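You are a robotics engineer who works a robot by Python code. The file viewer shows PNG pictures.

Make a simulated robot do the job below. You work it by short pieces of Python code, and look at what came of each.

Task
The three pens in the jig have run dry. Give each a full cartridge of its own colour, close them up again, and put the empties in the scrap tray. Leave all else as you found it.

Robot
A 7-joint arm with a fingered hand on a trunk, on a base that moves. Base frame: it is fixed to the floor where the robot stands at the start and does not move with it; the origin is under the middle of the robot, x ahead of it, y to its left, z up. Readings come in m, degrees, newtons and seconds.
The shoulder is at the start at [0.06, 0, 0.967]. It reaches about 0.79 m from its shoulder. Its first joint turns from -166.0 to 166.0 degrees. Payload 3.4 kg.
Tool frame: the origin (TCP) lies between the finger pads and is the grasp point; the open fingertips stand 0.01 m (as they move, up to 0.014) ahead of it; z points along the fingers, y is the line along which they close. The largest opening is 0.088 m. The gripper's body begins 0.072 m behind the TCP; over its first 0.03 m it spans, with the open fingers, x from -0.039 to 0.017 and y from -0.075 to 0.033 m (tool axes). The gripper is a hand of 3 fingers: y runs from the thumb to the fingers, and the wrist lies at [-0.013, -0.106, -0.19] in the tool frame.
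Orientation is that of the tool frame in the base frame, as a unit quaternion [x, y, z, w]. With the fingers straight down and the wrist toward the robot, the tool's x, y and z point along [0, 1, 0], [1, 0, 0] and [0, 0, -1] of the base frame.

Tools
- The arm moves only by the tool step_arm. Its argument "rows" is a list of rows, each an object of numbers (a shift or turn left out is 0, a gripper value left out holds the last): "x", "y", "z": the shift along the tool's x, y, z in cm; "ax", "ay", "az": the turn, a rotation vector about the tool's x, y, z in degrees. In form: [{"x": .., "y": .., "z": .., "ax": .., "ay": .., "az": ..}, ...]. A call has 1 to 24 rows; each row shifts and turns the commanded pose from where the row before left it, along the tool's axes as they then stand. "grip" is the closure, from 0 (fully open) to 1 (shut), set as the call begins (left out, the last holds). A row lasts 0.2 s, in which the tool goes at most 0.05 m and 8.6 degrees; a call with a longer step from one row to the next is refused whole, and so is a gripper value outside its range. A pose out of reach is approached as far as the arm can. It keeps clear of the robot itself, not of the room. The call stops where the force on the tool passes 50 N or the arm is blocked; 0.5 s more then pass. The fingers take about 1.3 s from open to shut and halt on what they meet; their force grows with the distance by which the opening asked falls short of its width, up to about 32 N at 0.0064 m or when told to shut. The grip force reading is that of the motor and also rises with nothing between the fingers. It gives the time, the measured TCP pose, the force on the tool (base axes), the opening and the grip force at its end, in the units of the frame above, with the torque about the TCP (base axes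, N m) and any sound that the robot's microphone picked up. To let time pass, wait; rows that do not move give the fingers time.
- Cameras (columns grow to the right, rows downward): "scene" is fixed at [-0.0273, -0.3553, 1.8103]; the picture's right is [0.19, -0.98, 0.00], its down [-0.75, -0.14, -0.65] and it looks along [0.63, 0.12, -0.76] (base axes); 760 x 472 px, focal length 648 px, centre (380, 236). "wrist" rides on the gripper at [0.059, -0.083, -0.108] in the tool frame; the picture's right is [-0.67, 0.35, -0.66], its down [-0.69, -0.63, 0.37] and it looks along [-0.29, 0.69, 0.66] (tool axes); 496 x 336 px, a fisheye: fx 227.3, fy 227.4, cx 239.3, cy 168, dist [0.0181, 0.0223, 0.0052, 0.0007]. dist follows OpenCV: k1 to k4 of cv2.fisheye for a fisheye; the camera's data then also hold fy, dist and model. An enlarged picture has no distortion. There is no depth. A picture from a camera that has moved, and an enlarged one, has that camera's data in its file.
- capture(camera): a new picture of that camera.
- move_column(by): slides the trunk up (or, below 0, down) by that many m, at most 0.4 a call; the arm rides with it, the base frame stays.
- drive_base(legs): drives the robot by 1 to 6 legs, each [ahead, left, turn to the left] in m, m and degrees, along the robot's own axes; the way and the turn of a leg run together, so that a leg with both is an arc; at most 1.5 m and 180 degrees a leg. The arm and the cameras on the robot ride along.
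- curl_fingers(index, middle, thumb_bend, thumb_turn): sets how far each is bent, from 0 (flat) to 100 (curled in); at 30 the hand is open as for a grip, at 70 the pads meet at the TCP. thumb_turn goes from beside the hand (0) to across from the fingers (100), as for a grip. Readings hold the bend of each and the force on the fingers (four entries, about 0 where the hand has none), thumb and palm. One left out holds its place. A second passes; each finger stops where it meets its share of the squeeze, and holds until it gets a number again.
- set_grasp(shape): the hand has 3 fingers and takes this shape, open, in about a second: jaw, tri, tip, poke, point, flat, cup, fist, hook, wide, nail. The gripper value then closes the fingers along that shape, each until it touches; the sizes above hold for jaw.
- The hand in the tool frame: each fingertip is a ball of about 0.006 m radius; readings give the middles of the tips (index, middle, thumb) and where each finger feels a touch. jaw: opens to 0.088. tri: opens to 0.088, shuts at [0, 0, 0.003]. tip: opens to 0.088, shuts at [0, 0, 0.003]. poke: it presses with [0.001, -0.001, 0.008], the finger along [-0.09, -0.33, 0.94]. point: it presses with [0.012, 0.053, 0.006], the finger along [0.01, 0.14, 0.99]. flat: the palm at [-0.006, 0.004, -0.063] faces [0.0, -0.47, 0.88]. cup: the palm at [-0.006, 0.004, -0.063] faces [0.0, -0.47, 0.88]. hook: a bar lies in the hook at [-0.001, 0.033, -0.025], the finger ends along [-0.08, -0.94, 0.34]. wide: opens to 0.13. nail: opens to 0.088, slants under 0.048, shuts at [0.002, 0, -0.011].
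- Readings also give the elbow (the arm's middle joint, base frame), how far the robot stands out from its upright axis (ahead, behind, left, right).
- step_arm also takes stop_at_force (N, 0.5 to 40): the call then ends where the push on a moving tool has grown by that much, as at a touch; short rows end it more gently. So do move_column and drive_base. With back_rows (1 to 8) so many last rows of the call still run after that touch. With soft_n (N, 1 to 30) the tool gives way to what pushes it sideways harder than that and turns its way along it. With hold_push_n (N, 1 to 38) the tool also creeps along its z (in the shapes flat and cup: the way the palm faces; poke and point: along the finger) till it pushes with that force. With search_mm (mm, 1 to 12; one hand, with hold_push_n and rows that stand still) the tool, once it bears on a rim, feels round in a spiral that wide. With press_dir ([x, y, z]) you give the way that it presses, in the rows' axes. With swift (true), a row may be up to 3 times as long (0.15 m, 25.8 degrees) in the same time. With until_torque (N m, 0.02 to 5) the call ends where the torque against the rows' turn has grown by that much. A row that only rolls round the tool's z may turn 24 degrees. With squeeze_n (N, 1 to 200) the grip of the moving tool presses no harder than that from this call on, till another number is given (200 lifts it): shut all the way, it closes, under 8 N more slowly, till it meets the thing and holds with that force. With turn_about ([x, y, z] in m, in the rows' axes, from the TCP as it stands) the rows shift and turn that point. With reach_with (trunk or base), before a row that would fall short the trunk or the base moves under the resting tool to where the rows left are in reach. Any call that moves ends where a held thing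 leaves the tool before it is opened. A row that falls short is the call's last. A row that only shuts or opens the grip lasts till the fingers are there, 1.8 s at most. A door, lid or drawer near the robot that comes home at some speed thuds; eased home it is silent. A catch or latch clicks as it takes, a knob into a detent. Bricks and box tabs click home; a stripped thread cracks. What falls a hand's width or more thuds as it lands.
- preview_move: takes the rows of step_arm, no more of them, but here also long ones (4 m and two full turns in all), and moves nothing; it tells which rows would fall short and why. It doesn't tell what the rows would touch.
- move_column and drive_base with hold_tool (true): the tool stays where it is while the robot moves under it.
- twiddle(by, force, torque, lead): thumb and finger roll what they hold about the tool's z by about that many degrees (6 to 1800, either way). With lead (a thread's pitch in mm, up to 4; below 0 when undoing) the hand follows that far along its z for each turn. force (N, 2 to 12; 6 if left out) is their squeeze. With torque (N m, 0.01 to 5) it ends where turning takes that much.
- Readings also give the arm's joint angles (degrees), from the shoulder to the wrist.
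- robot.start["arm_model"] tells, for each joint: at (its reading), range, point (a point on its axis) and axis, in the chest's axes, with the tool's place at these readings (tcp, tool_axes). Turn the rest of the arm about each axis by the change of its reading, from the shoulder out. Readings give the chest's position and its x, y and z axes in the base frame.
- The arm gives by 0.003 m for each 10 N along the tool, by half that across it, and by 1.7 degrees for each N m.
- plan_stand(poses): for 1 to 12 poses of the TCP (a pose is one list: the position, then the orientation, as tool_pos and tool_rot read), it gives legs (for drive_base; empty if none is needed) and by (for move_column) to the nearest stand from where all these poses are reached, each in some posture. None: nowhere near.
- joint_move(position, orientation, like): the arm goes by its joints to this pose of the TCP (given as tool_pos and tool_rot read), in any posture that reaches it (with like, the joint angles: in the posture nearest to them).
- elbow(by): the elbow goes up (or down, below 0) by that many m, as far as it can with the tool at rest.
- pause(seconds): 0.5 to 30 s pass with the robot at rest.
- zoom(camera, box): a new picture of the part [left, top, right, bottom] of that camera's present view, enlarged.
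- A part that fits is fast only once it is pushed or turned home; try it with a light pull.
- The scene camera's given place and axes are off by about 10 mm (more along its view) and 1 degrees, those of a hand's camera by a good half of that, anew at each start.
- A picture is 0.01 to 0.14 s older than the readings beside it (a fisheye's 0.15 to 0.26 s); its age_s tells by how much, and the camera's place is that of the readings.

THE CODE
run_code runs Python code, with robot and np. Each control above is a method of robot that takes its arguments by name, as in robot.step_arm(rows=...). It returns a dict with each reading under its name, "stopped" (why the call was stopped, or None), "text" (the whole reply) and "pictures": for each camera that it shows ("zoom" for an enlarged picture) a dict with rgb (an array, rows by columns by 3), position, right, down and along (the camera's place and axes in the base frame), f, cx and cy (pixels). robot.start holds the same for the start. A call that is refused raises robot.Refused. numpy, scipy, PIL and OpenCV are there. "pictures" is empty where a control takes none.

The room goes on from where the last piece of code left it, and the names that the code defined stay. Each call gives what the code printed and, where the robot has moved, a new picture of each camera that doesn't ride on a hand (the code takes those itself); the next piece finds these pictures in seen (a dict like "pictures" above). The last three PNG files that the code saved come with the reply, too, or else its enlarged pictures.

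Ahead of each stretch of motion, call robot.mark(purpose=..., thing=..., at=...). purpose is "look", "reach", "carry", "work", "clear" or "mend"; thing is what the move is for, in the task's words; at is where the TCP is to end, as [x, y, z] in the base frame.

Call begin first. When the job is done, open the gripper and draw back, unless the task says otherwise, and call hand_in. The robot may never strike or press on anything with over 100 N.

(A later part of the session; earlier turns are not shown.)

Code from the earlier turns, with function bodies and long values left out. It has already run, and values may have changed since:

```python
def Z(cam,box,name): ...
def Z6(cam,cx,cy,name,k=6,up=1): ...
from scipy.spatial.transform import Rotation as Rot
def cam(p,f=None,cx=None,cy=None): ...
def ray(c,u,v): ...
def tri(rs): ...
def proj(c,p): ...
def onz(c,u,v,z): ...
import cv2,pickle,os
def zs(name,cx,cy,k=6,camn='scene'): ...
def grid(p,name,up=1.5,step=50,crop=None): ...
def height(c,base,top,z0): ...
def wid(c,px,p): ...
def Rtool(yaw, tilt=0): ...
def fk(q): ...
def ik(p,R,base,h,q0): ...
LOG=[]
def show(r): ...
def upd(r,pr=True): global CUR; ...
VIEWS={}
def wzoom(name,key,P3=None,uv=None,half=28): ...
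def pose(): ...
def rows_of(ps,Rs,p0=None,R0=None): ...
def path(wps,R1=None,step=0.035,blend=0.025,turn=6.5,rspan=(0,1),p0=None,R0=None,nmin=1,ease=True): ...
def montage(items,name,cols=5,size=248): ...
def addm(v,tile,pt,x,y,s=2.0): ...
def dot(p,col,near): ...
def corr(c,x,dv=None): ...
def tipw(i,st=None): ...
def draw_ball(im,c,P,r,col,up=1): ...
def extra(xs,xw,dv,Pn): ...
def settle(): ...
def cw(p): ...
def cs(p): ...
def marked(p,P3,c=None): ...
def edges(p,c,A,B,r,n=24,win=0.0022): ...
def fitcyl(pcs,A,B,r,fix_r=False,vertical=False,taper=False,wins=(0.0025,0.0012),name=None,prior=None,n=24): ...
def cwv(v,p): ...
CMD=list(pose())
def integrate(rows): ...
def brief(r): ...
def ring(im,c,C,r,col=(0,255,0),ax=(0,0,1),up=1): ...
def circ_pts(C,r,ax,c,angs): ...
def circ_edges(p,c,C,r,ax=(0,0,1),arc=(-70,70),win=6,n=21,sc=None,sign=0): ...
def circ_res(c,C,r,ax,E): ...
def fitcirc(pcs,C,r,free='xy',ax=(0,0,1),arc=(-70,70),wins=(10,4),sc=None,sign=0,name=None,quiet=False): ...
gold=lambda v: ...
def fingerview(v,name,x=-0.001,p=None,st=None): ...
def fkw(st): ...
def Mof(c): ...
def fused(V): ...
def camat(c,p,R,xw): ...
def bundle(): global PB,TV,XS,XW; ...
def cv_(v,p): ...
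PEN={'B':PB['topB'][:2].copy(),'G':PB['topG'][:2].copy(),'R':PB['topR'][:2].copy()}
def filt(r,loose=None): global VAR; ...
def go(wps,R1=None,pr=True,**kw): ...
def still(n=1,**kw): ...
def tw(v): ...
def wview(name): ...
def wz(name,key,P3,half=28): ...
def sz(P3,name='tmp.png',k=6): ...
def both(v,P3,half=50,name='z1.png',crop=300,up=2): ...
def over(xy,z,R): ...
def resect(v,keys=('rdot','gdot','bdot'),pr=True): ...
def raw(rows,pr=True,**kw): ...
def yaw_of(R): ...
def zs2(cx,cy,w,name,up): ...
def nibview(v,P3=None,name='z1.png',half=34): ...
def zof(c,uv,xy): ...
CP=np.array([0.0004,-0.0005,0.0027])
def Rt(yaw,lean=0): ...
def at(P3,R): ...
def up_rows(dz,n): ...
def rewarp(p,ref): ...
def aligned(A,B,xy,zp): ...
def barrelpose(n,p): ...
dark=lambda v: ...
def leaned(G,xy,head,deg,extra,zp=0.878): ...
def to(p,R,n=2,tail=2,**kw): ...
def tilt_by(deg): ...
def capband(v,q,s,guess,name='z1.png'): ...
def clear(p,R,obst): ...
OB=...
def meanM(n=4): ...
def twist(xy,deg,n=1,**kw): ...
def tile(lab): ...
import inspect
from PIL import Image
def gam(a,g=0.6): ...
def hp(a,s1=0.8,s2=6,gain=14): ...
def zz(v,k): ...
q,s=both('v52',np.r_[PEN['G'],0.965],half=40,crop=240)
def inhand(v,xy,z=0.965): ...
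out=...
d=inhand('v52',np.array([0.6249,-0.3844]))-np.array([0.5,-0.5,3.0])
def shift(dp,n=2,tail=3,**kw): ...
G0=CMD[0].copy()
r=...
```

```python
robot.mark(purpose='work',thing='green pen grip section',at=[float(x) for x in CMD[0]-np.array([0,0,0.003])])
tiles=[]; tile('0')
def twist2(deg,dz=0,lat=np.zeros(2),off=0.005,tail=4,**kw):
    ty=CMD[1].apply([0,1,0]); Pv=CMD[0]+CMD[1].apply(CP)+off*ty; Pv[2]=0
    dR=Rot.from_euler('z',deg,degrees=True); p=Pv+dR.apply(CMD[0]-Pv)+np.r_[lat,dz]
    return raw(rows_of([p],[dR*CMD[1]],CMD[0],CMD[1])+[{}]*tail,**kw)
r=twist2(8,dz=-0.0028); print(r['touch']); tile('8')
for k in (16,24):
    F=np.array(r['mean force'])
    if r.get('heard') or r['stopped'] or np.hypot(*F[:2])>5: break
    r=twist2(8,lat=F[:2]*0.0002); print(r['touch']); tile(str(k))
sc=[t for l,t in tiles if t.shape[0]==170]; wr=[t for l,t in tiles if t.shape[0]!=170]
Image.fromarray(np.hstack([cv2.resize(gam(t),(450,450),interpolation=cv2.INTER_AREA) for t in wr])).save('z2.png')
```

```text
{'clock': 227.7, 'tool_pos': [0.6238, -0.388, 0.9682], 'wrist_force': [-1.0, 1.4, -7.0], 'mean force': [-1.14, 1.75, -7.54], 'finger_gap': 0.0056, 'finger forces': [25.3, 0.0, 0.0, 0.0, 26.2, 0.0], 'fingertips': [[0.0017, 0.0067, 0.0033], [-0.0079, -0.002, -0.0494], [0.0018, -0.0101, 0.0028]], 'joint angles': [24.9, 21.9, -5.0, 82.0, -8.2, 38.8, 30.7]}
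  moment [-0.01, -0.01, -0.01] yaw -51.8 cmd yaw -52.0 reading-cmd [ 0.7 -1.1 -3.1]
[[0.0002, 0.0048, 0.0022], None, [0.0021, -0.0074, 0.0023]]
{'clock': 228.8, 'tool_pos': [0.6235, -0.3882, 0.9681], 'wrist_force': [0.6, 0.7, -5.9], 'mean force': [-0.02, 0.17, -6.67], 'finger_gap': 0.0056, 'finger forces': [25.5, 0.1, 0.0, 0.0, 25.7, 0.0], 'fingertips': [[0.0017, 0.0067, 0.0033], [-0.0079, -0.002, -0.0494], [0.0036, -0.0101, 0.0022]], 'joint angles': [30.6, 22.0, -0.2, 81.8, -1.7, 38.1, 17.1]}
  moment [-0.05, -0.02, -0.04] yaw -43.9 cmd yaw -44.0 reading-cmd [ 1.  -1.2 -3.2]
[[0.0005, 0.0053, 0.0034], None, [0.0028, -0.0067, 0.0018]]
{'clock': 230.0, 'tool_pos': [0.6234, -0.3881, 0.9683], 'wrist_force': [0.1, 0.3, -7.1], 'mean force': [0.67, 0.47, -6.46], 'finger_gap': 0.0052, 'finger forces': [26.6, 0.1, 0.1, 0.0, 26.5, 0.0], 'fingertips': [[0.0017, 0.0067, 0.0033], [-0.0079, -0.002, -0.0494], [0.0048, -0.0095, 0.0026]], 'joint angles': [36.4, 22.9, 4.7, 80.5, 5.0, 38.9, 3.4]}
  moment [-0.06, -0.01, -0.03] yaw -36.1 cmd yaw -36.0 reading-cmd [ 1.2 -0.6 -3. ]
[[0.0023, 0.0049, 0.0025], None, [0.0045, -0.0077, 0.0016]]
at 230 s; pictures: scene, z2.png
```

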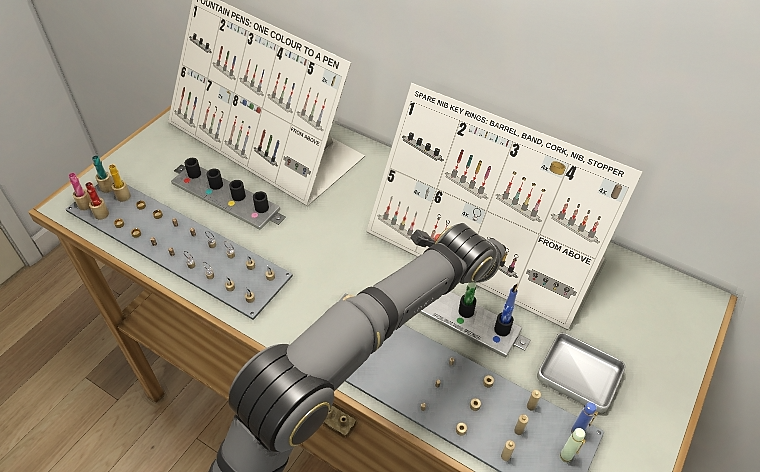

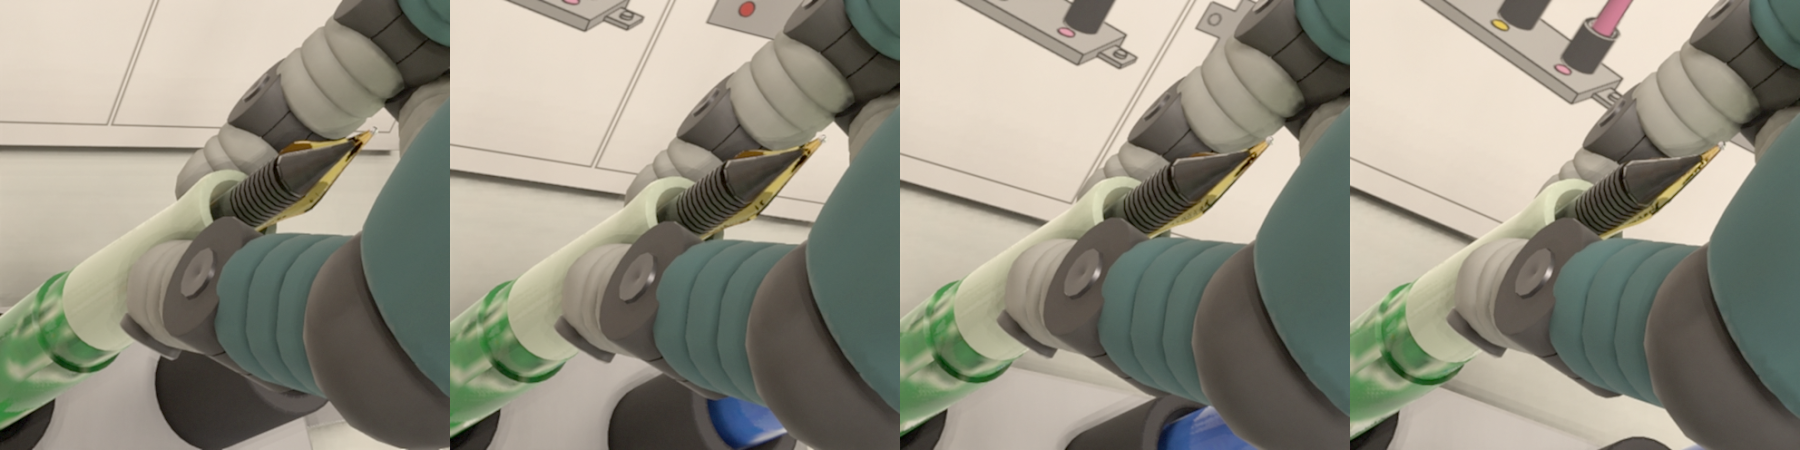

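```python
for yw in (-28,-20,-12,-4): print(yw,clear(at(np.r_[PEN['G'],0.965],Rt(yw,9)),Rt(yw,9),OB))
def Mz(n=8):
    return np.mean([robot.pause(seconds=0.5)['moment'][2] for i in range(n)])
tiles=[]; tile('24')
F=np.array(r['mean force'])
r=twist2(8,dz=-0.003,lat=F[:2]*0.0002); print(r['touch'],'Mz',Mz(3)); tile('32')
F=np.array(r['mean force'])
if not(r.get('heard') or r['stopped'] or np.hypot(*F[:2])>4):
    r=twist2(8,lat=F[:2]*0.0002); print(r['touch'],'Mz',Mz(3)); tile('40')
sc=[t for l,t in tiles if t.shape[0]==170]; wr=[t for l,t in tiles if t.shape[0]!=170]
Image.fromarray(np.hstack([cv2.resize(gam(t),(550,550),interpolation=cv2.INTER_AREA) for t in wr])).save('z2.png')
```

```text
-28 {'red': 52, 'blue': 34, 'cartG': 134, 'cartR': 153, 'cartB': 178, 'tall3': 178}
-20 {'red': 57, 'blue': 35, 'cartG': 137, 'cartR': 154, 'cartB': 178, 'tall3': 172}
-12 {'red': 56, 'blue': 34, 'cartG': 140, 'cartR': 157, 'cartB': 179, 'tall3': 167}
-4 {'red': 53, 'blue': 33, 'cartG': 144, 'cartR': 162, 'cartB': 183, 'tall3': 164}
{'clock': 231.1, 'tool_pos': [0.6229, -0.3886, 0.9678], 'wrist_force': [1.2, -1.3, -0.7], 'mean force': [1.4, -0.94, 0.25], 'finger_gap': 0.0051, 'finger forces': [29.0, 0.1, 0.0, 0.0, 25.0, 0.0], 'fingertips': [[0.0017, 0.0067, 0.0033], [-0.0079, -0.002, -0.0494], [0.0039, -0.0099, 0.0019]], 'joint angles': [41.5, 24.5, 9.2, 78.6, 10.6, 41.0, -9.0]}
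  moment [-0.06, -0.01, -0.12] yaw -28.2 cmd yaw -28.0 reading-cmd [ 0.8 -0.6 -0.5]
[[0.0027, 0.0049, 0.0029], None, [0.0034, -0.0059, 0.0022]] Mz -0.07666666666666667
{'stopped': 'stopped in row 1: the held thing left the tool; the commanded pose is now the measured one', 'clock': 233.4, 'tool_pos': [0.6275, -0.3927, 0.9667], 'wrist_force': [10.2, -8.0, -3.8], 'finger_gap': 0.0034, 'finger forces': [17.0, 0.0, 0.0, 0.1, 0.1, 0.0], 'fingertips': [[0.0024, 0.0, 0.0011], [-0.0081, -0.0012, -0.0491], [-0.0041, 0.0092, -0.006]], 'joint angles': [41.3, 25.6, 9.0, 77.0, 10.4, 41.1, -8.8]}
  moment [-0.04, -0.03, -0.03] yaw -28.3 cmd yaw -20.0 reading-cmd [ 5.3 -3.9 -1.6]
[[0.0037, -0.0011, -0.0008], None, None] Mz -0.03
at 235 s; pictures: scene, z2.png
```

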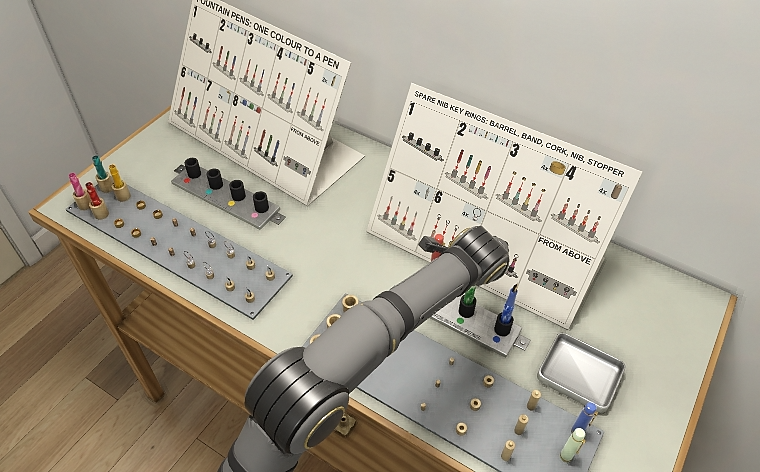

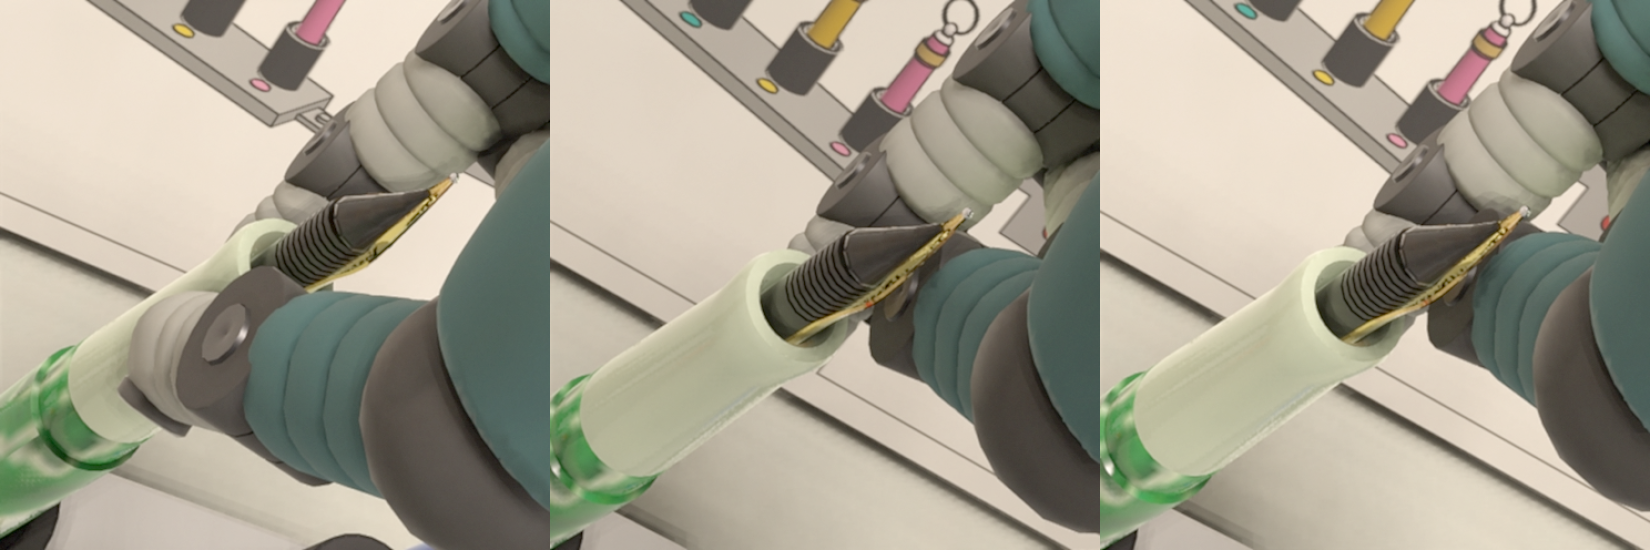

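```python
CMD[0],CMD[1]=pose()[0].copy(),pose()[1]; VAR=np.array([0.65,0.65,0.65])**2
print(CMD[0],yaw_of(CMD[1]), np.round(CMD[1].inv().apply(np.r_[PEN['G'],0.965]-CMD[0])*1000,1))
tx=CMD[1].apply([1,0,0]); tx[2]=0; tx/=np.linalg.norm(tx); ty=CMD[1].apply([0,1,0])
robot.mark(purpose='mend',thing='green pen grip section',at=[float(x) for x in CMD[0]-0.005*tx])
r=shift(-0.005*tx-0.002*ty,n=1,tail=4,grip=0.68)
q,s=both('v53',np.r_[PEN['G'],0.975],half=45,crop=240)
z=robot.zoom(camera='scene',box=[285,385,385,447])['pictures']['zoom']; Image.fromarray(z['rgb']).save('z2.png')
```

```text
[ 0.6275 -0.3927  0.9667] -28.262940508066983 [ 5.7 -6.4  2.5]
{'clock': 236.1, 'tool_pos': [0.6194, -0.393, 0.9692], 'wrist_force': [-0.2, 0.4, 0.2], 'mean force': [1.16, -0.9, -0.54], 'finger_gap': 0.0279, 'finger forces': [0.1, 0.0, 0.1, 0.0, 0.1, 0.0], 'fingertips': [[-0.0005, 0.0197, 0.0026], [-0.0079, -0.0036, -0.0406], [-0.0002, -0.0207, 0.0038]], 'joint angles': [42.1, 24.7, 9.2, 78.2, 11.0, 41.2, -9.8]}
  moment [0.0, -0.01, 0.01] yaw -28.2 cmd yaw -28.3 reading-cmd [-4.   3.2  2.5]
at 236 s; pictures: scene, z1.png, z2.png
```

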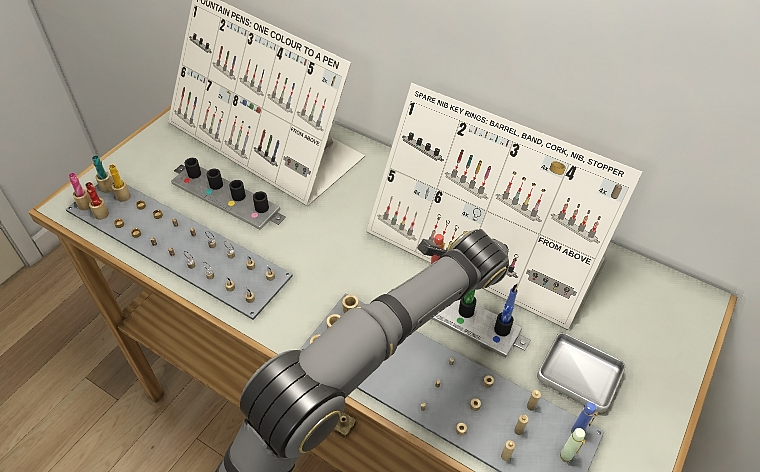

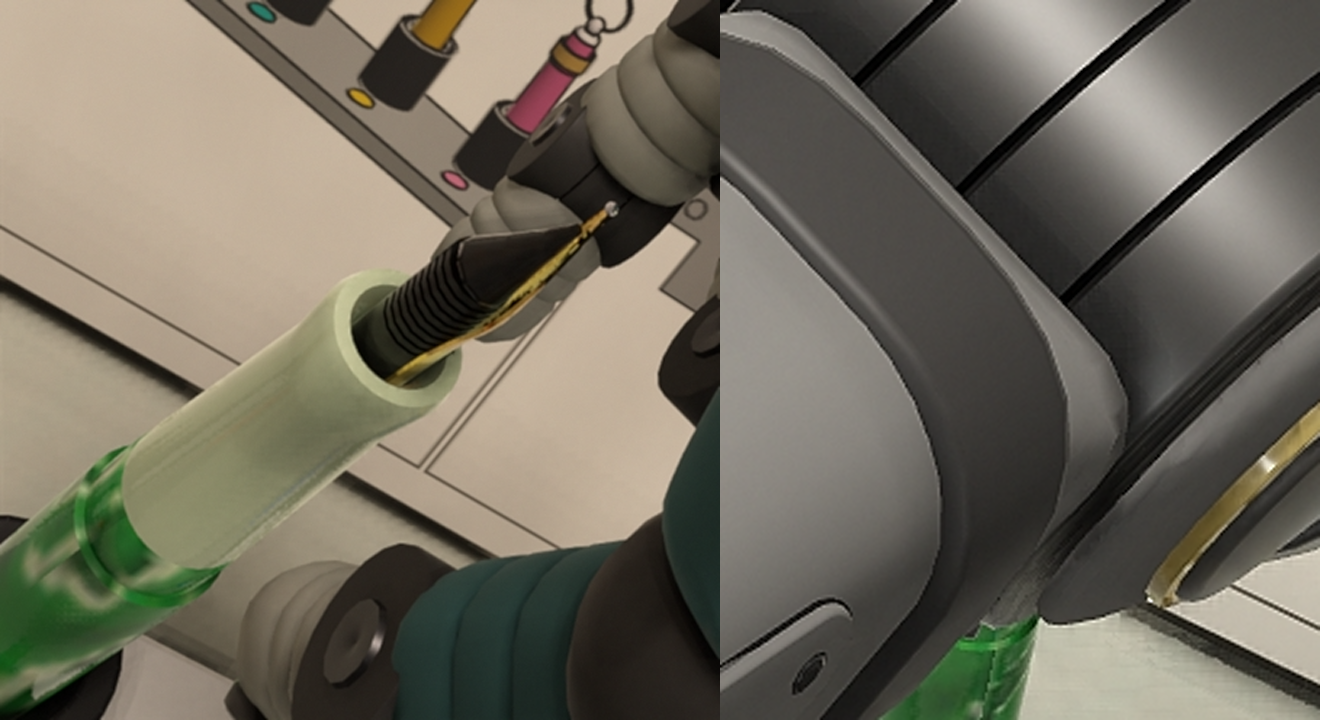

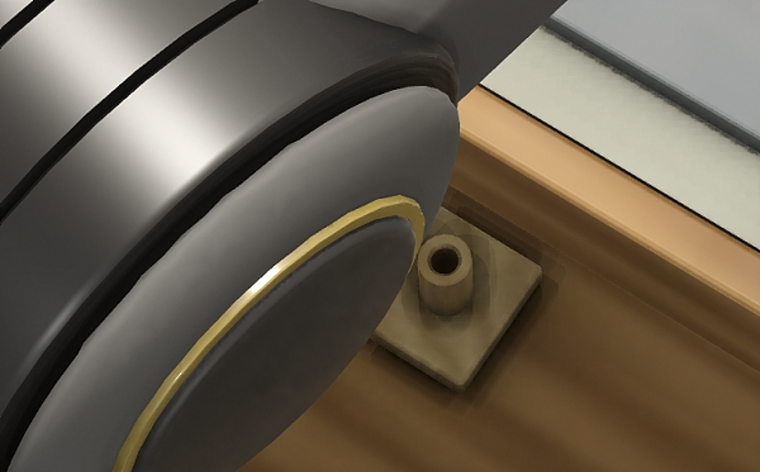

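```python
sN=sz(np.r_[PEN['B'],0.925]); os.remove('tmp.png')
def toview(src,dst):
    # both are zooms of the same fixed camera: pure homography
    def K(p): return np.array([[p['f'],0,p['cx']],[0,p['f'],p['cy']],[0,0,1]])
    def Rm(p): return np.array([p['right'],p['down'],p['along']])
    H=K(dst)@Rm(dst)@Rm(src).T@np.linalg.inv(K(src))
    return cv2.warpPerspective(src['rgb'],H,(760,472),flags=cv2.INTER_CUBIC)
names=['v9','v20','v27','v29','v30','v33','v34','v35','v40']
ims=[toview(VIEWS[v]['scene'],sN) for v in names]+[sN['rgb']]
u,vv=proj(cs(sN),np.r_[PEN['B'],0.912]); x0,y0=int(u)-55,int(vv)-100
cr=[cv2.resize(gam(i[y0:y0+190,x0:x0+110],0.8),None,fx=3,fy=3,interpolation=cv2.INTER_CUBIC) for i in ims]
for c_,n_ in zip(cr,names+['now']):
    cv2.putText(c_,n_,(5,25),0,0.8,(255,0,0),2)
    for yy in range(0,570,60): cv2.line(c_,(0,yy),(20,yy),(255,0,0),1)
Image.fromarray(np.vstack([np.hstack(cr[:5]),np.hstack(cr[5:])])).save('z1.png')
```

```text
at 236 s; pictures: z1.png
```

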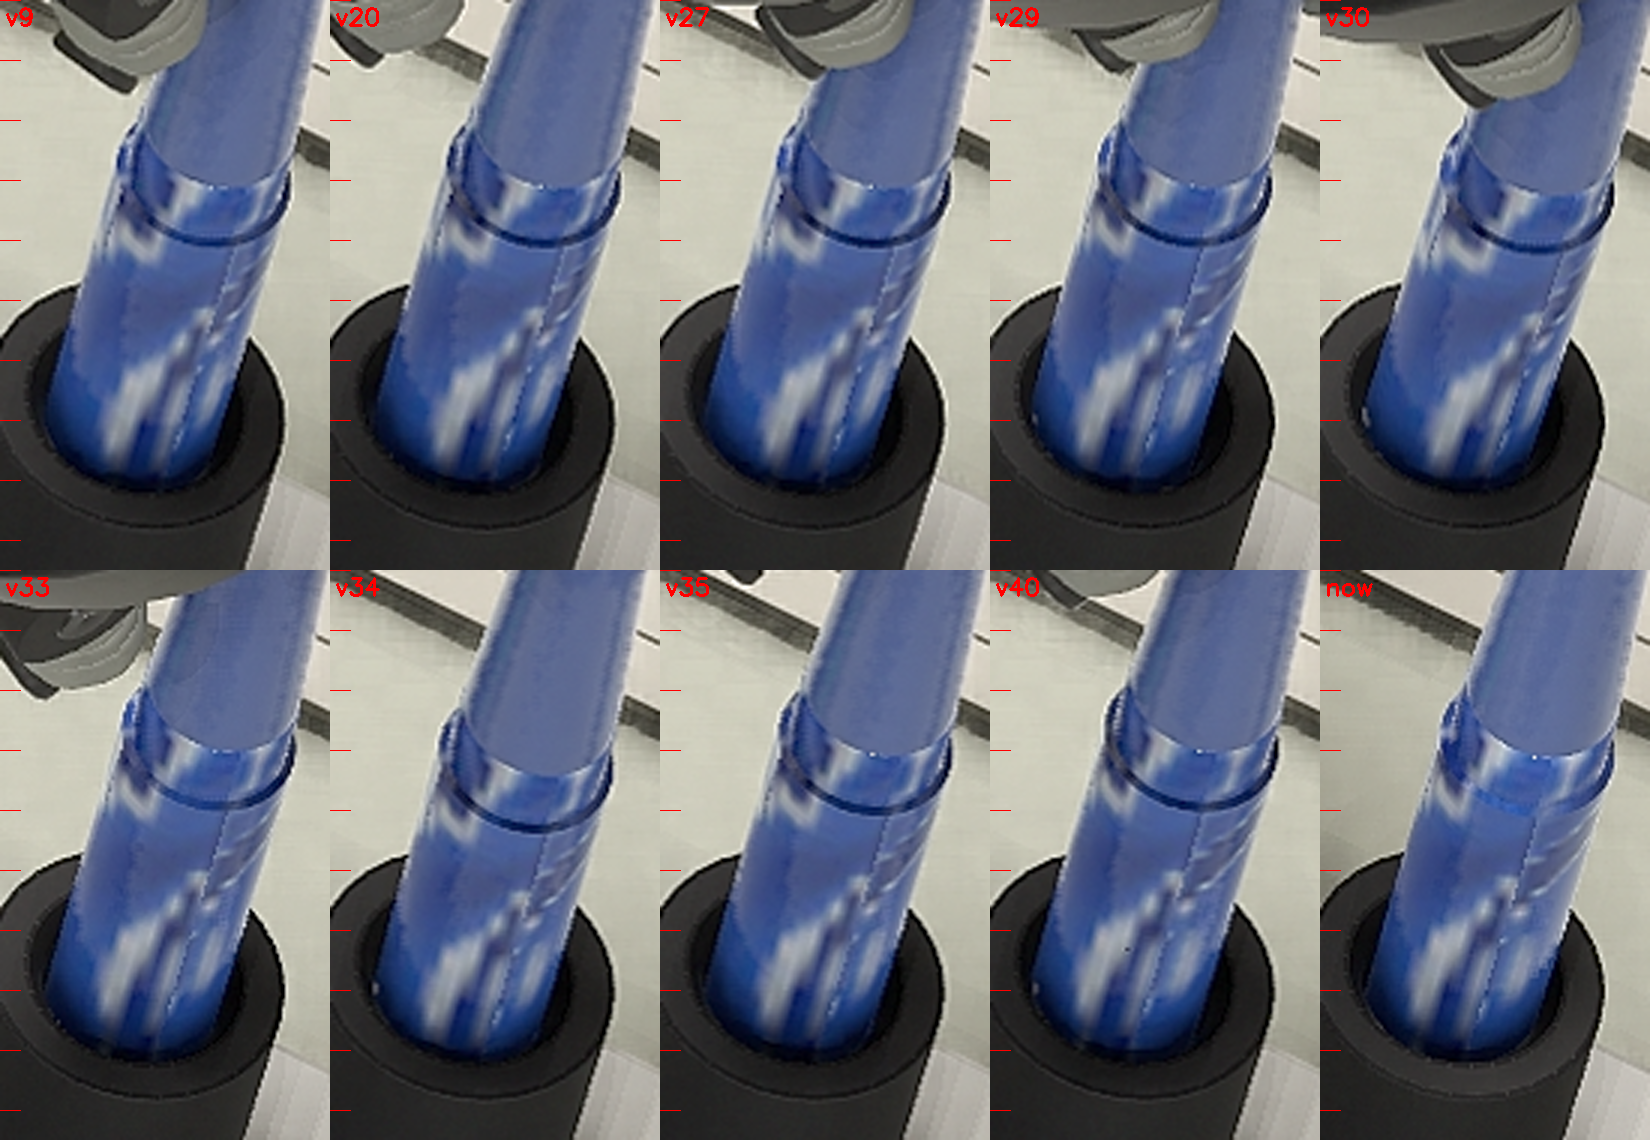

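```python
CMD[0],CMD[1]=pose()[0].copy(),pose()[1]; VAR=np.array([0.65,0.65,0.65])**2
wview('v53'); resect('v53'); CMD[0]=TV['v53'][0].copy(); VAR=np.array([0.4,0.4,0.5])**2
RG=Rt(-60,9); tgt=at(np.r_[PEN['G'],0.985],RG)
robot.mark(purpose='reach',thing='green pen nib',at=[float(x) for x in tgt])
r=go([tgt],RG,tail=1,grip=0.76)
q,s=both('v54',np.r_[PEN['G'],0.98],half=34,crop=200)
resect('v54'); print('axis in tool',inhand('v54',PEN['G'],0.985))
```

```text
resect ['rdot', 'gdot', 'bdot'] [ 0.6202 -0.3926  0.9692] [ 0.8  0.6 -0.1] [ 0.02 -0.02 -0.01] res [ 0.1 -0.  -0.4 -0.3 -0.1 -0.1]
{'clock': 237.9, 'tool_pos': [0.6236, -0.3859, 0.9877], 'wrist_force': [-0.5, 0.1, 0.7], 'finger_gap': 0.0203, 'finger forces': [0.0, 0.0, 0.1, 0.0, 0.1, 0.0], 'fingertips': [[-0.0006, 0.017, 0.004], [-0.0071, -0.0029, -0.0392], [0.0006, -0.0169, 0.0024]], 'joint angles': [19.5, 22.0, -9.5, 78.4, -13.2, 44.6, 42.5]}
  rows 7 est [ 0.624  -0.3854  0.9876] reading-cmd [-0.6 -0.7  0.1] [ 0.03 -0.25 -0.01]
resect ['rdot', 'gdot', 'bdot'] [ 0.6235 -0.3862  0.9881] [-0.2 -0.2  0.2] [-0.01  0.01  0.03] res [ 0.   0.5  0.  -0.   0.2 -0.5]
axis in tool [ 1.43 -1.01  3.39]
at 238 s; pictures: scene, z1.png
```

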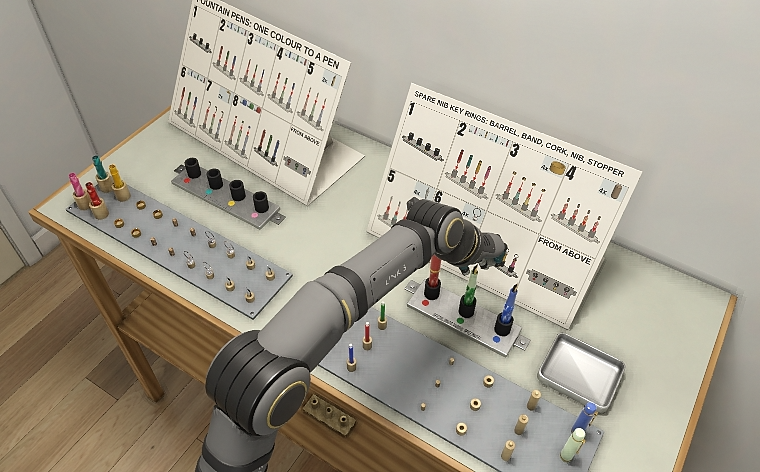

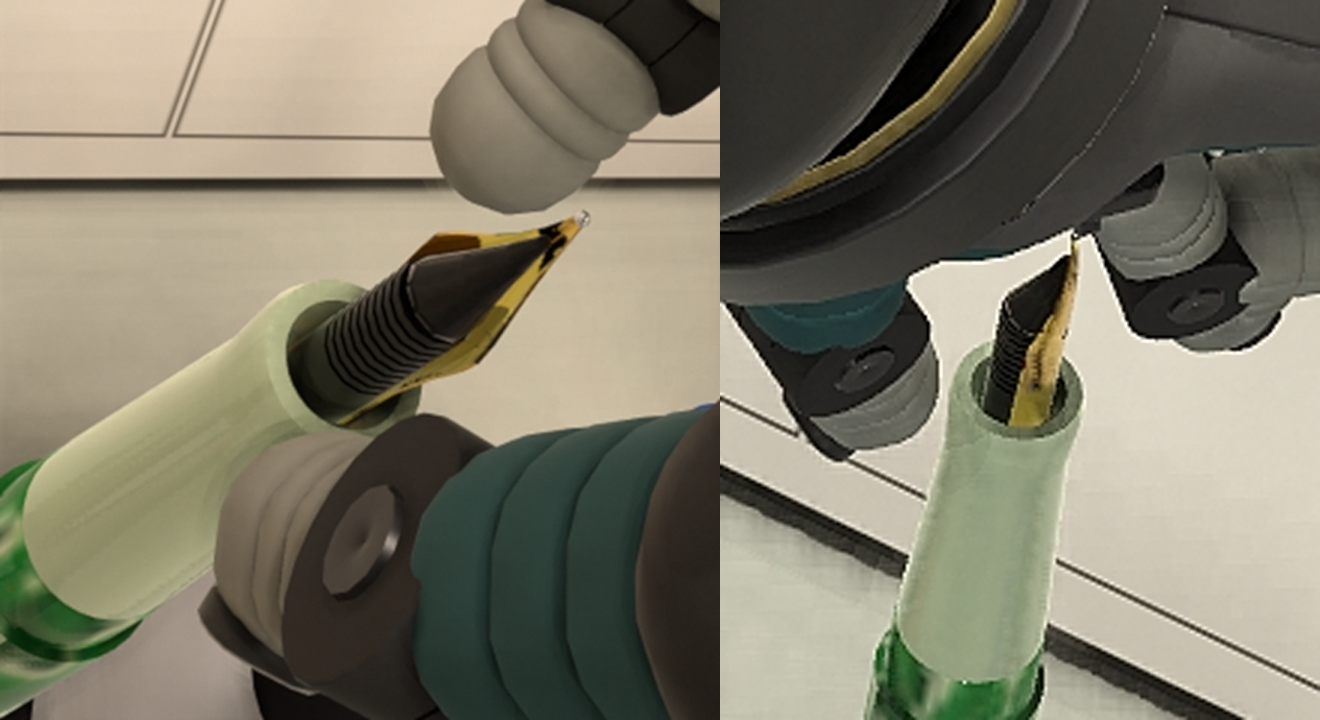

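```python
A,B,rr=fitcyl([(q,cv_('v54',q)),(s,cs(s))],np.r_[PEN['G'],0.948],np.r_[PEN['G'],0.964],(0.0063,0.0055),vertical=True,taper=True)
ax=(A[:2]+PEN['G'])/2
d=inhand('v54',ax,0.985)-np.array([0.4,-0.5,2.9]); print(d)
r=raw([dict(x=float(d[0]/10),y=float(d[1]/10),z=float(d[2]/10)),{}])
r=still(1,grip=1,squeeze_n=14)
robot.mark(purpose='work',thing='green pen nib',at=[float(x) for x in CMD[0]+np.array([0,0,0.004])])
G0=CMD[0].copy()
for dz in (0.002,0.0013,0.0013):
    r=shift([0,0,dz],n=1,tail=4); print(r['touch'])
    if r.get('heard') or r['stopped'] or r['mean force'][2]>-0.8: break
q,s=both('v55',np.r_[PEN['G'],0.98],half=34,crop=200)
```

```text
fit [ 0.6247 -0.3844  0.948 ] [ 0.6247 -0.3844  0.964 ] dia mm [12.4552 10.865 ] n 91 inl 68 tilt [0. 0.]
[ 1.05 -0.51  0.5 ]
{'clock': 238.7, 'tool_pos': [0.6251, -0.3861, 0.9899], 'wrist_force': [-0.5, 0.3, -0.2], 'finger_gap': 0.0197, 'finger forces': [0.1, 0.0, 0.0, 0.1, 0.0, 0.0], 'fingertips': [[-0.0006, 0.017, 0.004], [-0.0071, -0.0029, -0.0392], [0.0006, -0.0169, 0.0024]], 'joint angles': [19.3, 22.3, -9.5, 78.1, -13.3, 44.7, 42.8]}
  moment [0.0, 0.02, 0.01] yaw -60.0 cmd yaw -60.0 reading-cmd [ 0.3 -1.7  2.6]
{'clock': 240.3, 'tool_pos': [0.6254, -0.3854, 0.9892], 'wrist_force': [1.4, 1.9, -0.1], 'mean force': [0.34, 0.39, 0.13], 'finger_gap': 0.0024, 'finger forces': [4.6, 0.0, 0.0, 0.0, 4.4, 0.0], 'fingertips': [[0.0018, 0.0016, 0.0018], [-0.0071, -0.0033, -0.0447], [0.0009, -0.0061, 0.0018]], 'joint angles': [19.2, 22.3, -9.5, 78.1, -13.4, 44.6, 42.9]}
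{'clock': 241.5, 'tool_pos': [0.6249, -0.3829, 0.9885], 'wrist_force': [0.6, 4.8, -1.2], 'mean force': [0.82, 4.15, -0.79], 'finger_gap': 0.0006, 'finger forces': [0.0, 0.0, 0.0, 0.1, 0.0, 0.0], 'fingertips': [[0.0027, -0.0026, 0.0009], [-0.0064, -0.0021, -0.0491], [-0.0008, -0.0054, 0.0008]], 'joint angles': [19.2, 22.2, -9.4, 78.1, -13.3, 44.9, 42.8]}
  moment [0.02, -0.02, 0.02] yaw -60.0 cmd yaw -60.0 reading-cmd [ 0.1  1.5 -0.8]
Traceback (most recent call last):
  File "code101", line 9, in <module>
    r=shift([0,0,dz],n=1,tail=4); print(r['touch'])
                                        ~^^^^^^^^^
KeyError: 'touch'
at 242 s; pictures: scene
```

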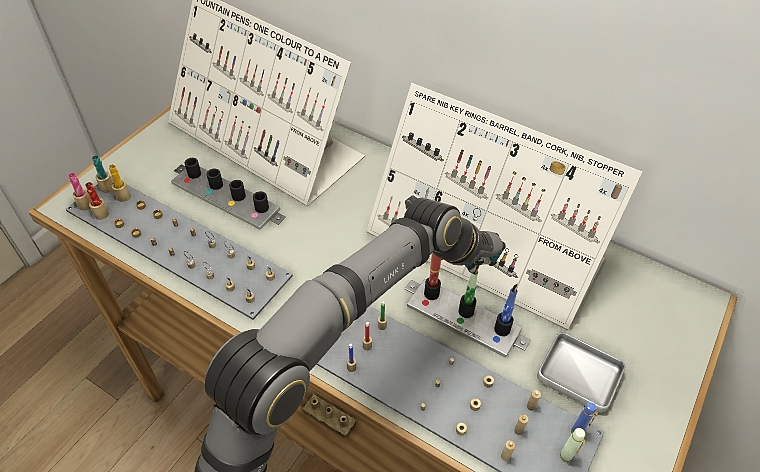

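```python
print(r['text'])
q,s=both('v55',np.r_[PEN['G'],0.985],half=26,crop=160)
```

```text
clock: 241.5
tool_pos: [0.6249, -0.3829, 0.9885]
tool_rot: [0.963, 0.258, 0.078, -0.02]
wrist_force: [0.6, 4.8, -1.2]
mean force: [0.82, 4.15, -0.79]
moment: [0.02, -0.02, 0.02]
finger_gap: 0.0006
grasp_force: 13.9
shape: tip
bend: [73.0, 100.0, 70.0, 100.0]
finger forces: [0.0, 0.0, 0.0, 0.1, 0.0, 0.0]
fingertips: [[0.0027, -0.0026, 0.0009], [-0.0064, -0.0021, -0.0491], [-0.0008, -0.0054, 0.0008]]
joint angles: [19.2, 22.2, -9.4, 78.1, -13.3, 44.9, 42.8]
elbow: [0.2598, -0.1681, 1.1933]
joints allow a turn about the tool's z of: [50.0, -100.0]
trunk travel left (down, up): [-0.439, 0.151]
robot x, y, heading: [0.0797, -0.1176, -0.0]
stands out: [0.569, 0.276, 0.27, 0.31]
chest position: [0.079, -0.1191, 0.966]
chest axes: [[1.0, 0.0, 0.0], [0.0, 1.0, -0.0007], [0.0, 0.0007, 1.0]]
at 242 s; pictures: z1.png
```

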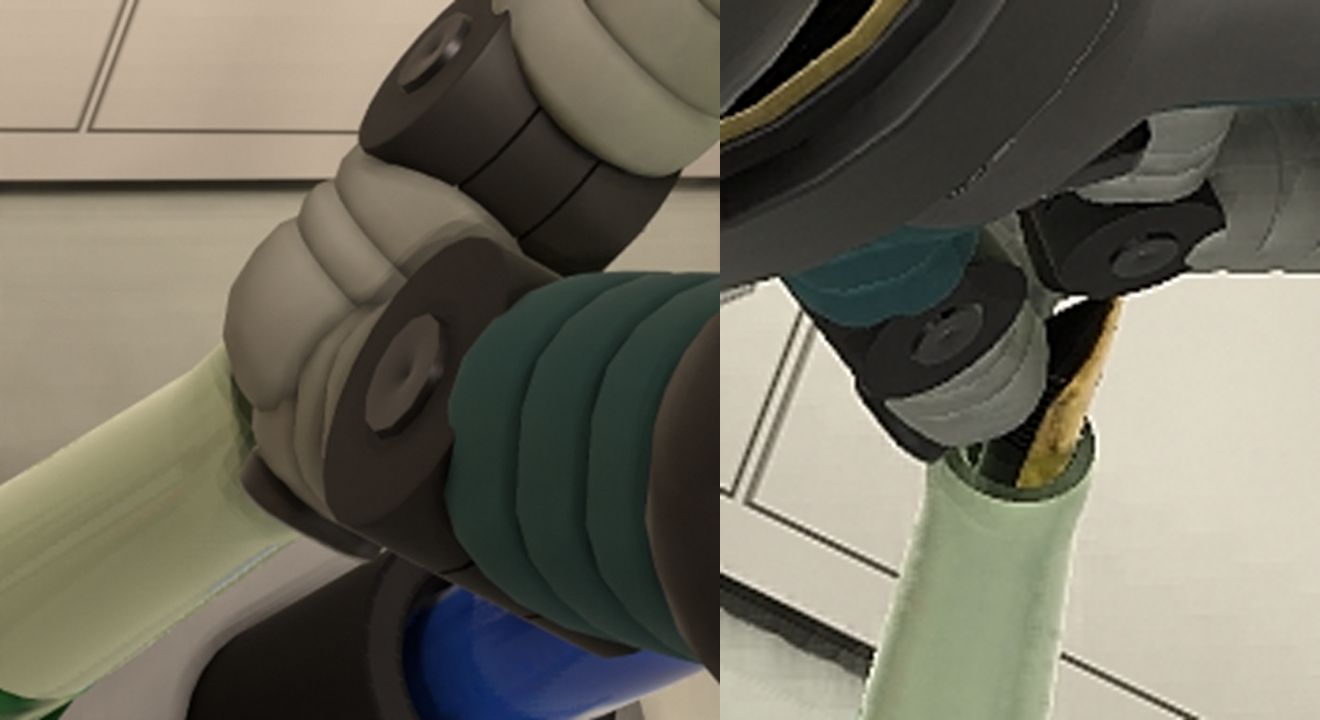

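```python
print('v24',inhand('v24',PEN['B'],0.987),yaw_of(TV['v24'][1]),LOG[37]['fingertips'],LOG[37].get('touch'),LOG[37]['finger forces'],LOG[38]['fingertips'],LOG[38].get('touch'))
print(LOG[-2]['fingertips'],LOG[-2].get('touch'))
for i in (54,55,58): print(LOG[i]['fingertips'],LOG[i].get('touch'),LOG[i]['finger forces'])
tx=CMD[1].apply([1,0,0]); tx[2]=0; tx/=np.linalg.norm(tx)
tgt=G0-0.0014*tx
robot.mark(purpose='mend',thing='green pen nib',at=[float(x) for x in tgt])
r=still(1,grip=0.8)
r=to(tgt,CMD[1],n=1,tail=1)
q,s=both('v56',np.r_[PEN['G'],0.985],half=26,crop=160)
resect('v56'); print(inhand('v56',PEN['G'],0.985))
```

```text
v24 [ 0.62 -0.55  2.38] -60.06888166449199 [[0.0001, 0.0065, 0.0028], [-0.0068, -0.003, -0.0449], [-0.0002, -0.0069, 0.0019]] [[0.0017, 0.0029, 0.0032], None, [0.0004, -0.0027, 0.0021]] [8.5, 0.0, 0.0, 0.0, 8.4, 0.0] [[0.0001, 0.0065, 0.0028], [-0.0077, -0.0017, -0.0489], [-0.0002, -0.0069, 0.0019]] [[0.0011, 0.0028, 0.0032], None, [0.0014, -0.0028, 0.0025]]
[[0.0018, 0.0016, 0.0018], [-0.0071, -0.0033, -0.0447], [0.0009, -0.0061, 0.0018]] [[0.0, 0.0023, 0.004], None, [-0.0021, -0.002, 0.0029]]
[[0.0015, 0.0045, 0.0048], [-0.008, -0.003, -0.0454], [-0.0008, -0.0093, 0.0033]] [[0.0005, 0.0016, 0.0028], None, [0.0002, -0.0037, 0.0032]] [5.4, 0.1, 0.1, 0.0, 5.6, 0.0]
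[[0.0024, 0.0043, 0.0042], [-0.0084, -0.0029, -0.0477], [-0.0004, -0.0089, 0.0039]] [[0.0009, 0.0027, 0.0053], None, [0.0004, -0.0053, 0.0034]] [11.4, 0.0, 0.0, 0.0, 9.1, 0.0]
[[0.0008, 0.0037, 0.0039], [-0.0081, -0.0022, -0.0489], [-0.0015, -0.0096, 0.0034]] [[0.0009, 0.002, 0.0054], None, [-0.0011, -0.0057, 0.0042]] [18.8, 0.1, 0.0, 0.0, 14.1, 0.1]
{'clock': 243.4, 'tool_pos': [0.6249, -0.3847, 0.9885], 'wrist_force': [-0.4, 0.3, 0.0], 'mean force': [0.26, 1.67, -0.21], 'finger_gap': 0.0194, 'finger forces': [0.0, 0.1, 0.1, 0.1, 0.0, 0.0], 'fingertips': [[-0.0003, 0.0143, 0.003], [-0.0071, -0.0033, -0.0405], [-0.0003, -0.0162, 0.0016]], 'joint angles': [19.1, 22.2, -9.5, 78.2, -13.5, 44.8, 43.0]}
{'clock': 244.3, 'tool_pos': [0.6242, -0.3872, 0.9871], 'wrist_force': [-0.4, 0.6, -0.2], 'finger_gap': 0.019, 'finger forces': [0.0, 0.0, 0.0, 0.0, 0.0, 0.0], 'fingertips': [[-0.0003, 0.0143, 0.003], [-0.0071, -0.0033, -0.0405], [-0.0003, -0.0162, 0.0016]], 'joint angles': [19.5, 22.3, -9.5, 78.3, -13.2, 44.4, 42.5]}
  moment [0.01, 0.01, 0.0] yaw -60.0 cmd yaw -60.0 reading-cmd [ 0.7 -2.1 -0.2]
resect ['rdot', 'gdot', 'bdot'] [ 0.6234 -0.3861  0.9874] [-0.4  0.  -0.1] [ 0.    0.01 -0.01] res [ 0.2 -0.1 -0.2  0.1  0.1  0.2]
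[ 1.58 -0.86  2.68]
at 244 s; pictures: scene, z1.png
```

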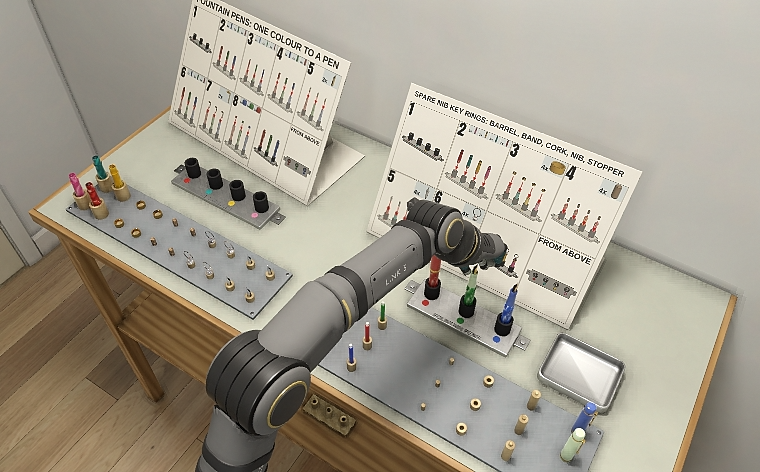

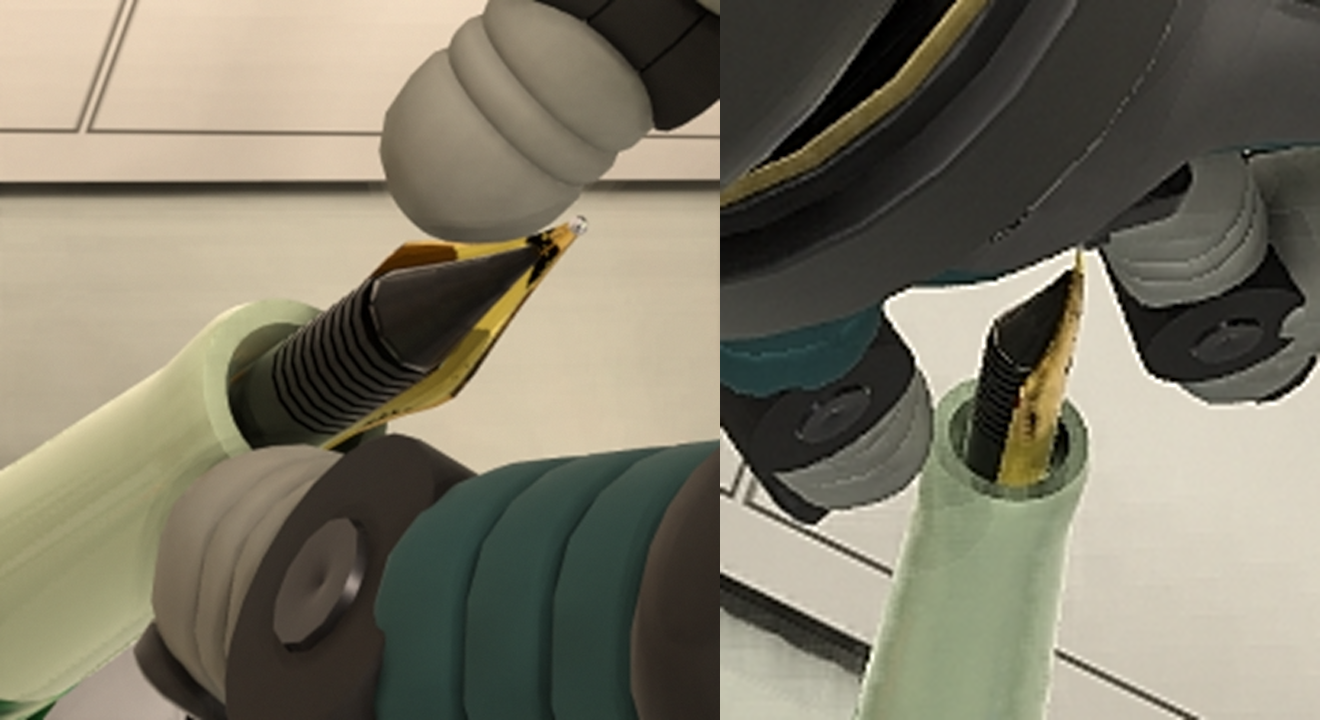

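```python
r=raw([dict(x=0.055)],grip=0.84)
r=still(1,grip=1,squeeze_n=6); print(r.get('touch'))
r=still(2); print(r.get('touch'))
q,s=both('v57',np.r_[PEN['G'],0.985],half=26,crop=160)
```

```text
{'clock': 245.5, 'tool_pos': [0.6243, -0.3872, 0.9871], 'wrist_force': [0.4, 0.3, 1.0], 'finger_gap': 0.0109, 'finger forces': [0.1, 0.0, 0.0, 0.1, 0.1, 0.0], 'fingertips': [[-0.0002, 0.0137, 0.0037], [-0.0071, -0.0033, -0.0405], [0.0001, -0.014, 0.0028]], 'joint angles': [19.4, 22.3, -9.5, 78.3, -13.2, 44.4, 42.5]}
  moment [-0.03, -0.01, -0.02] yaw -60.0 cmd yaw -60.0 reading-cmd [ 0.3 -2.3 -0.3]
{'clock': 246.6, 'tool_pos': [0.6244, -0.3881, 0.9868], 'wrist_force': [0.4, 0.8, 0.4], 'mean force': [-0.15, -0.29, 0.56], 'finger_gap': 0.0014, 'finger forces': [5.9, 0.0, 0.0, 0.0, 5.8, 0.0], 'fingertips': [[0.0014, 0.0046, 0.0036], [-0.0075, -0.0033, -0.0431], [0.0002, -0.0089, 0.0013]], 'joint angles': [19.4, 22.3, -9.5, 78.4, -13.2, 44.4, 42.6]}
[[0.001, 0.0019, 0.0032], None, [0.0004, -0.0053, 0.0023]]
{'clock': 247.3, 'tool_pos': [0.6244, -0.3881, 0.9873], 'wrist_force': [-0.2, 0.0, 0.1], 'mean force': [0.23, 0.1, -0.03], 'finger_gap': 0.0, 'finger forces': [7.5, 0.0, 0.0, 0.1, 7.4, 0.0], 'fingertips': [[0.0008, 0.0048, 0.0032], [-0.0073, -0.0035, -0.048], [-0.0005, -0.0092, 0.0031]], 'joint angles': [19.4, 22.3, -9.5, 78.3, -13.2, 44.4, 42.6]}
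[[0.0008, 0.0017, 0.0034], None, [0.0, -0.0055, 0.0036]]
at 247 s; pictures: scene, z1.png
```

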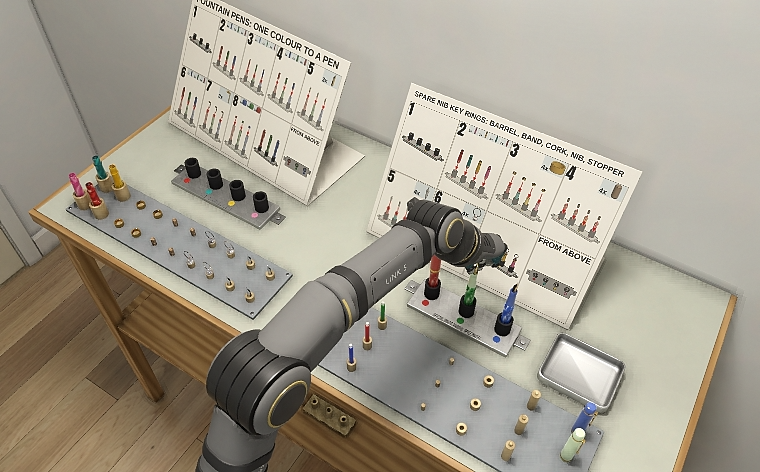

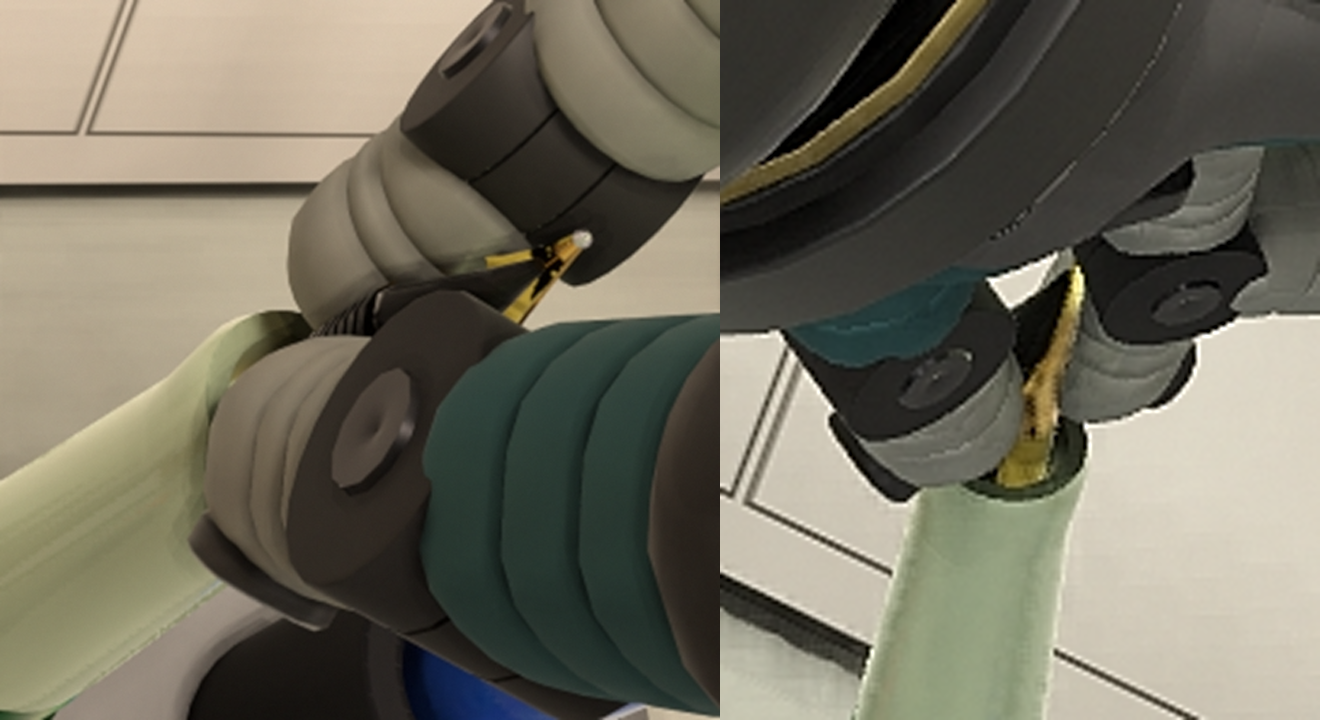

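```python
robot.mark(purpose='work',thing='green pen nib',at=[float(x) for x in CMD[0]+np.array([0,0,0.004])])
G0=CMD[0].copy()
for i,dz in enumerate((0.002,0.0013,0.0013)):
    r=shift([0,0,dz],n=1,tail=3,squeeze_n=10); print(r.get('touch'))
    if r.get('heard') or r['stopped'] or r['mean force'][2]>-0.8: break
print(CMD[0]-G0)
q,s=both('v58',np.r_[PEN['G'],0.985],half=26,crop=160)
```

```text
{'clock': 248.2, 'tool_pos': [0.6258, -0.3836, 0.9895], 'wrist_force': [1.6, 4.0, -1.5], 'mean force': [0.26, 2.93, -1.38], 'finger_gap': 0.0, 'finger forces': [8.9, 0.0, 0.0, 0.0, 9.2, 0.1], 'fingertips': [[0.0031, -0.0045, 0.0014], [-0.0073, -0.0019, -0.0492], [-0.0015, -0.0049, 0.0012]], 'joint angles': [19.3, 22.2, -9.4, 78.2, -13.2, 44.7, 42.6]}
  moment [-0.01, -0.03, 0.01] yaw -59.9 cmd yaw -60.0 reading-cmd [1.8 1.3 0.1]
[[-0.0001, -0.0012, 0.0025], None, [-0.001, -0.0017, 0.0028]]
{'clock': 249.1, 'tool_pos': [0.6258, -0.384, 0.991], 'wrist_force': [1.2, 4.6, -1.1], 'mean force': [1.09, 5.07, -2.15], 'finger_gap': 0.0, 'finger forces': [0.1, 0.0, 0.1, 0.0, 10.5, 0.0], 'fingertips': [[0.0031, -0.0045, 0.0014], [-0.0073, -0.0019, -0.0492], [-0.0035, -0.0045, 0.0019]], 'joint angles': [19.3, 22.1, -9.4, 78.0, -13.1, 44.9, 42.6]}
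  moment [-0.02, -0.01, 0.03] yaw -60.0 cmd yaw -60.0 reading-cmd [1.8 0.9 0.3]
[None, None, [-0.0014, -0.0019, 0.0027]]
{'clock': 250.0, 'tool_pos': [0.6248, -0.3833, 0.9924], 'wrist_force': [-0.1, 4.7, -0.8], 'mean force': [0.61, 5.06, -0.6], 'finger_gap': 0.0, 'finger forces': [0.0, 0.1, 0.1, 0.1, 0.0, 0.1], 'fingertips': [[0.0024, -0.004, 0.0011], [-0.0073, -0.0019, -0.0492], [-0.003, -0.0035, 0.0028]], 'joint angles': [19.3, 22.1, -9.4, 77.8, -13.1, 45.2, 42.4]}
  moment [0.01, 0.02, -0.03] yaw -60.0 cmd yaw -60.0 reading-cmd [0.8 1.6 0.4]
None
[0.     0.     0.0046]
at 250 s; pictures: scene, z1.png
```

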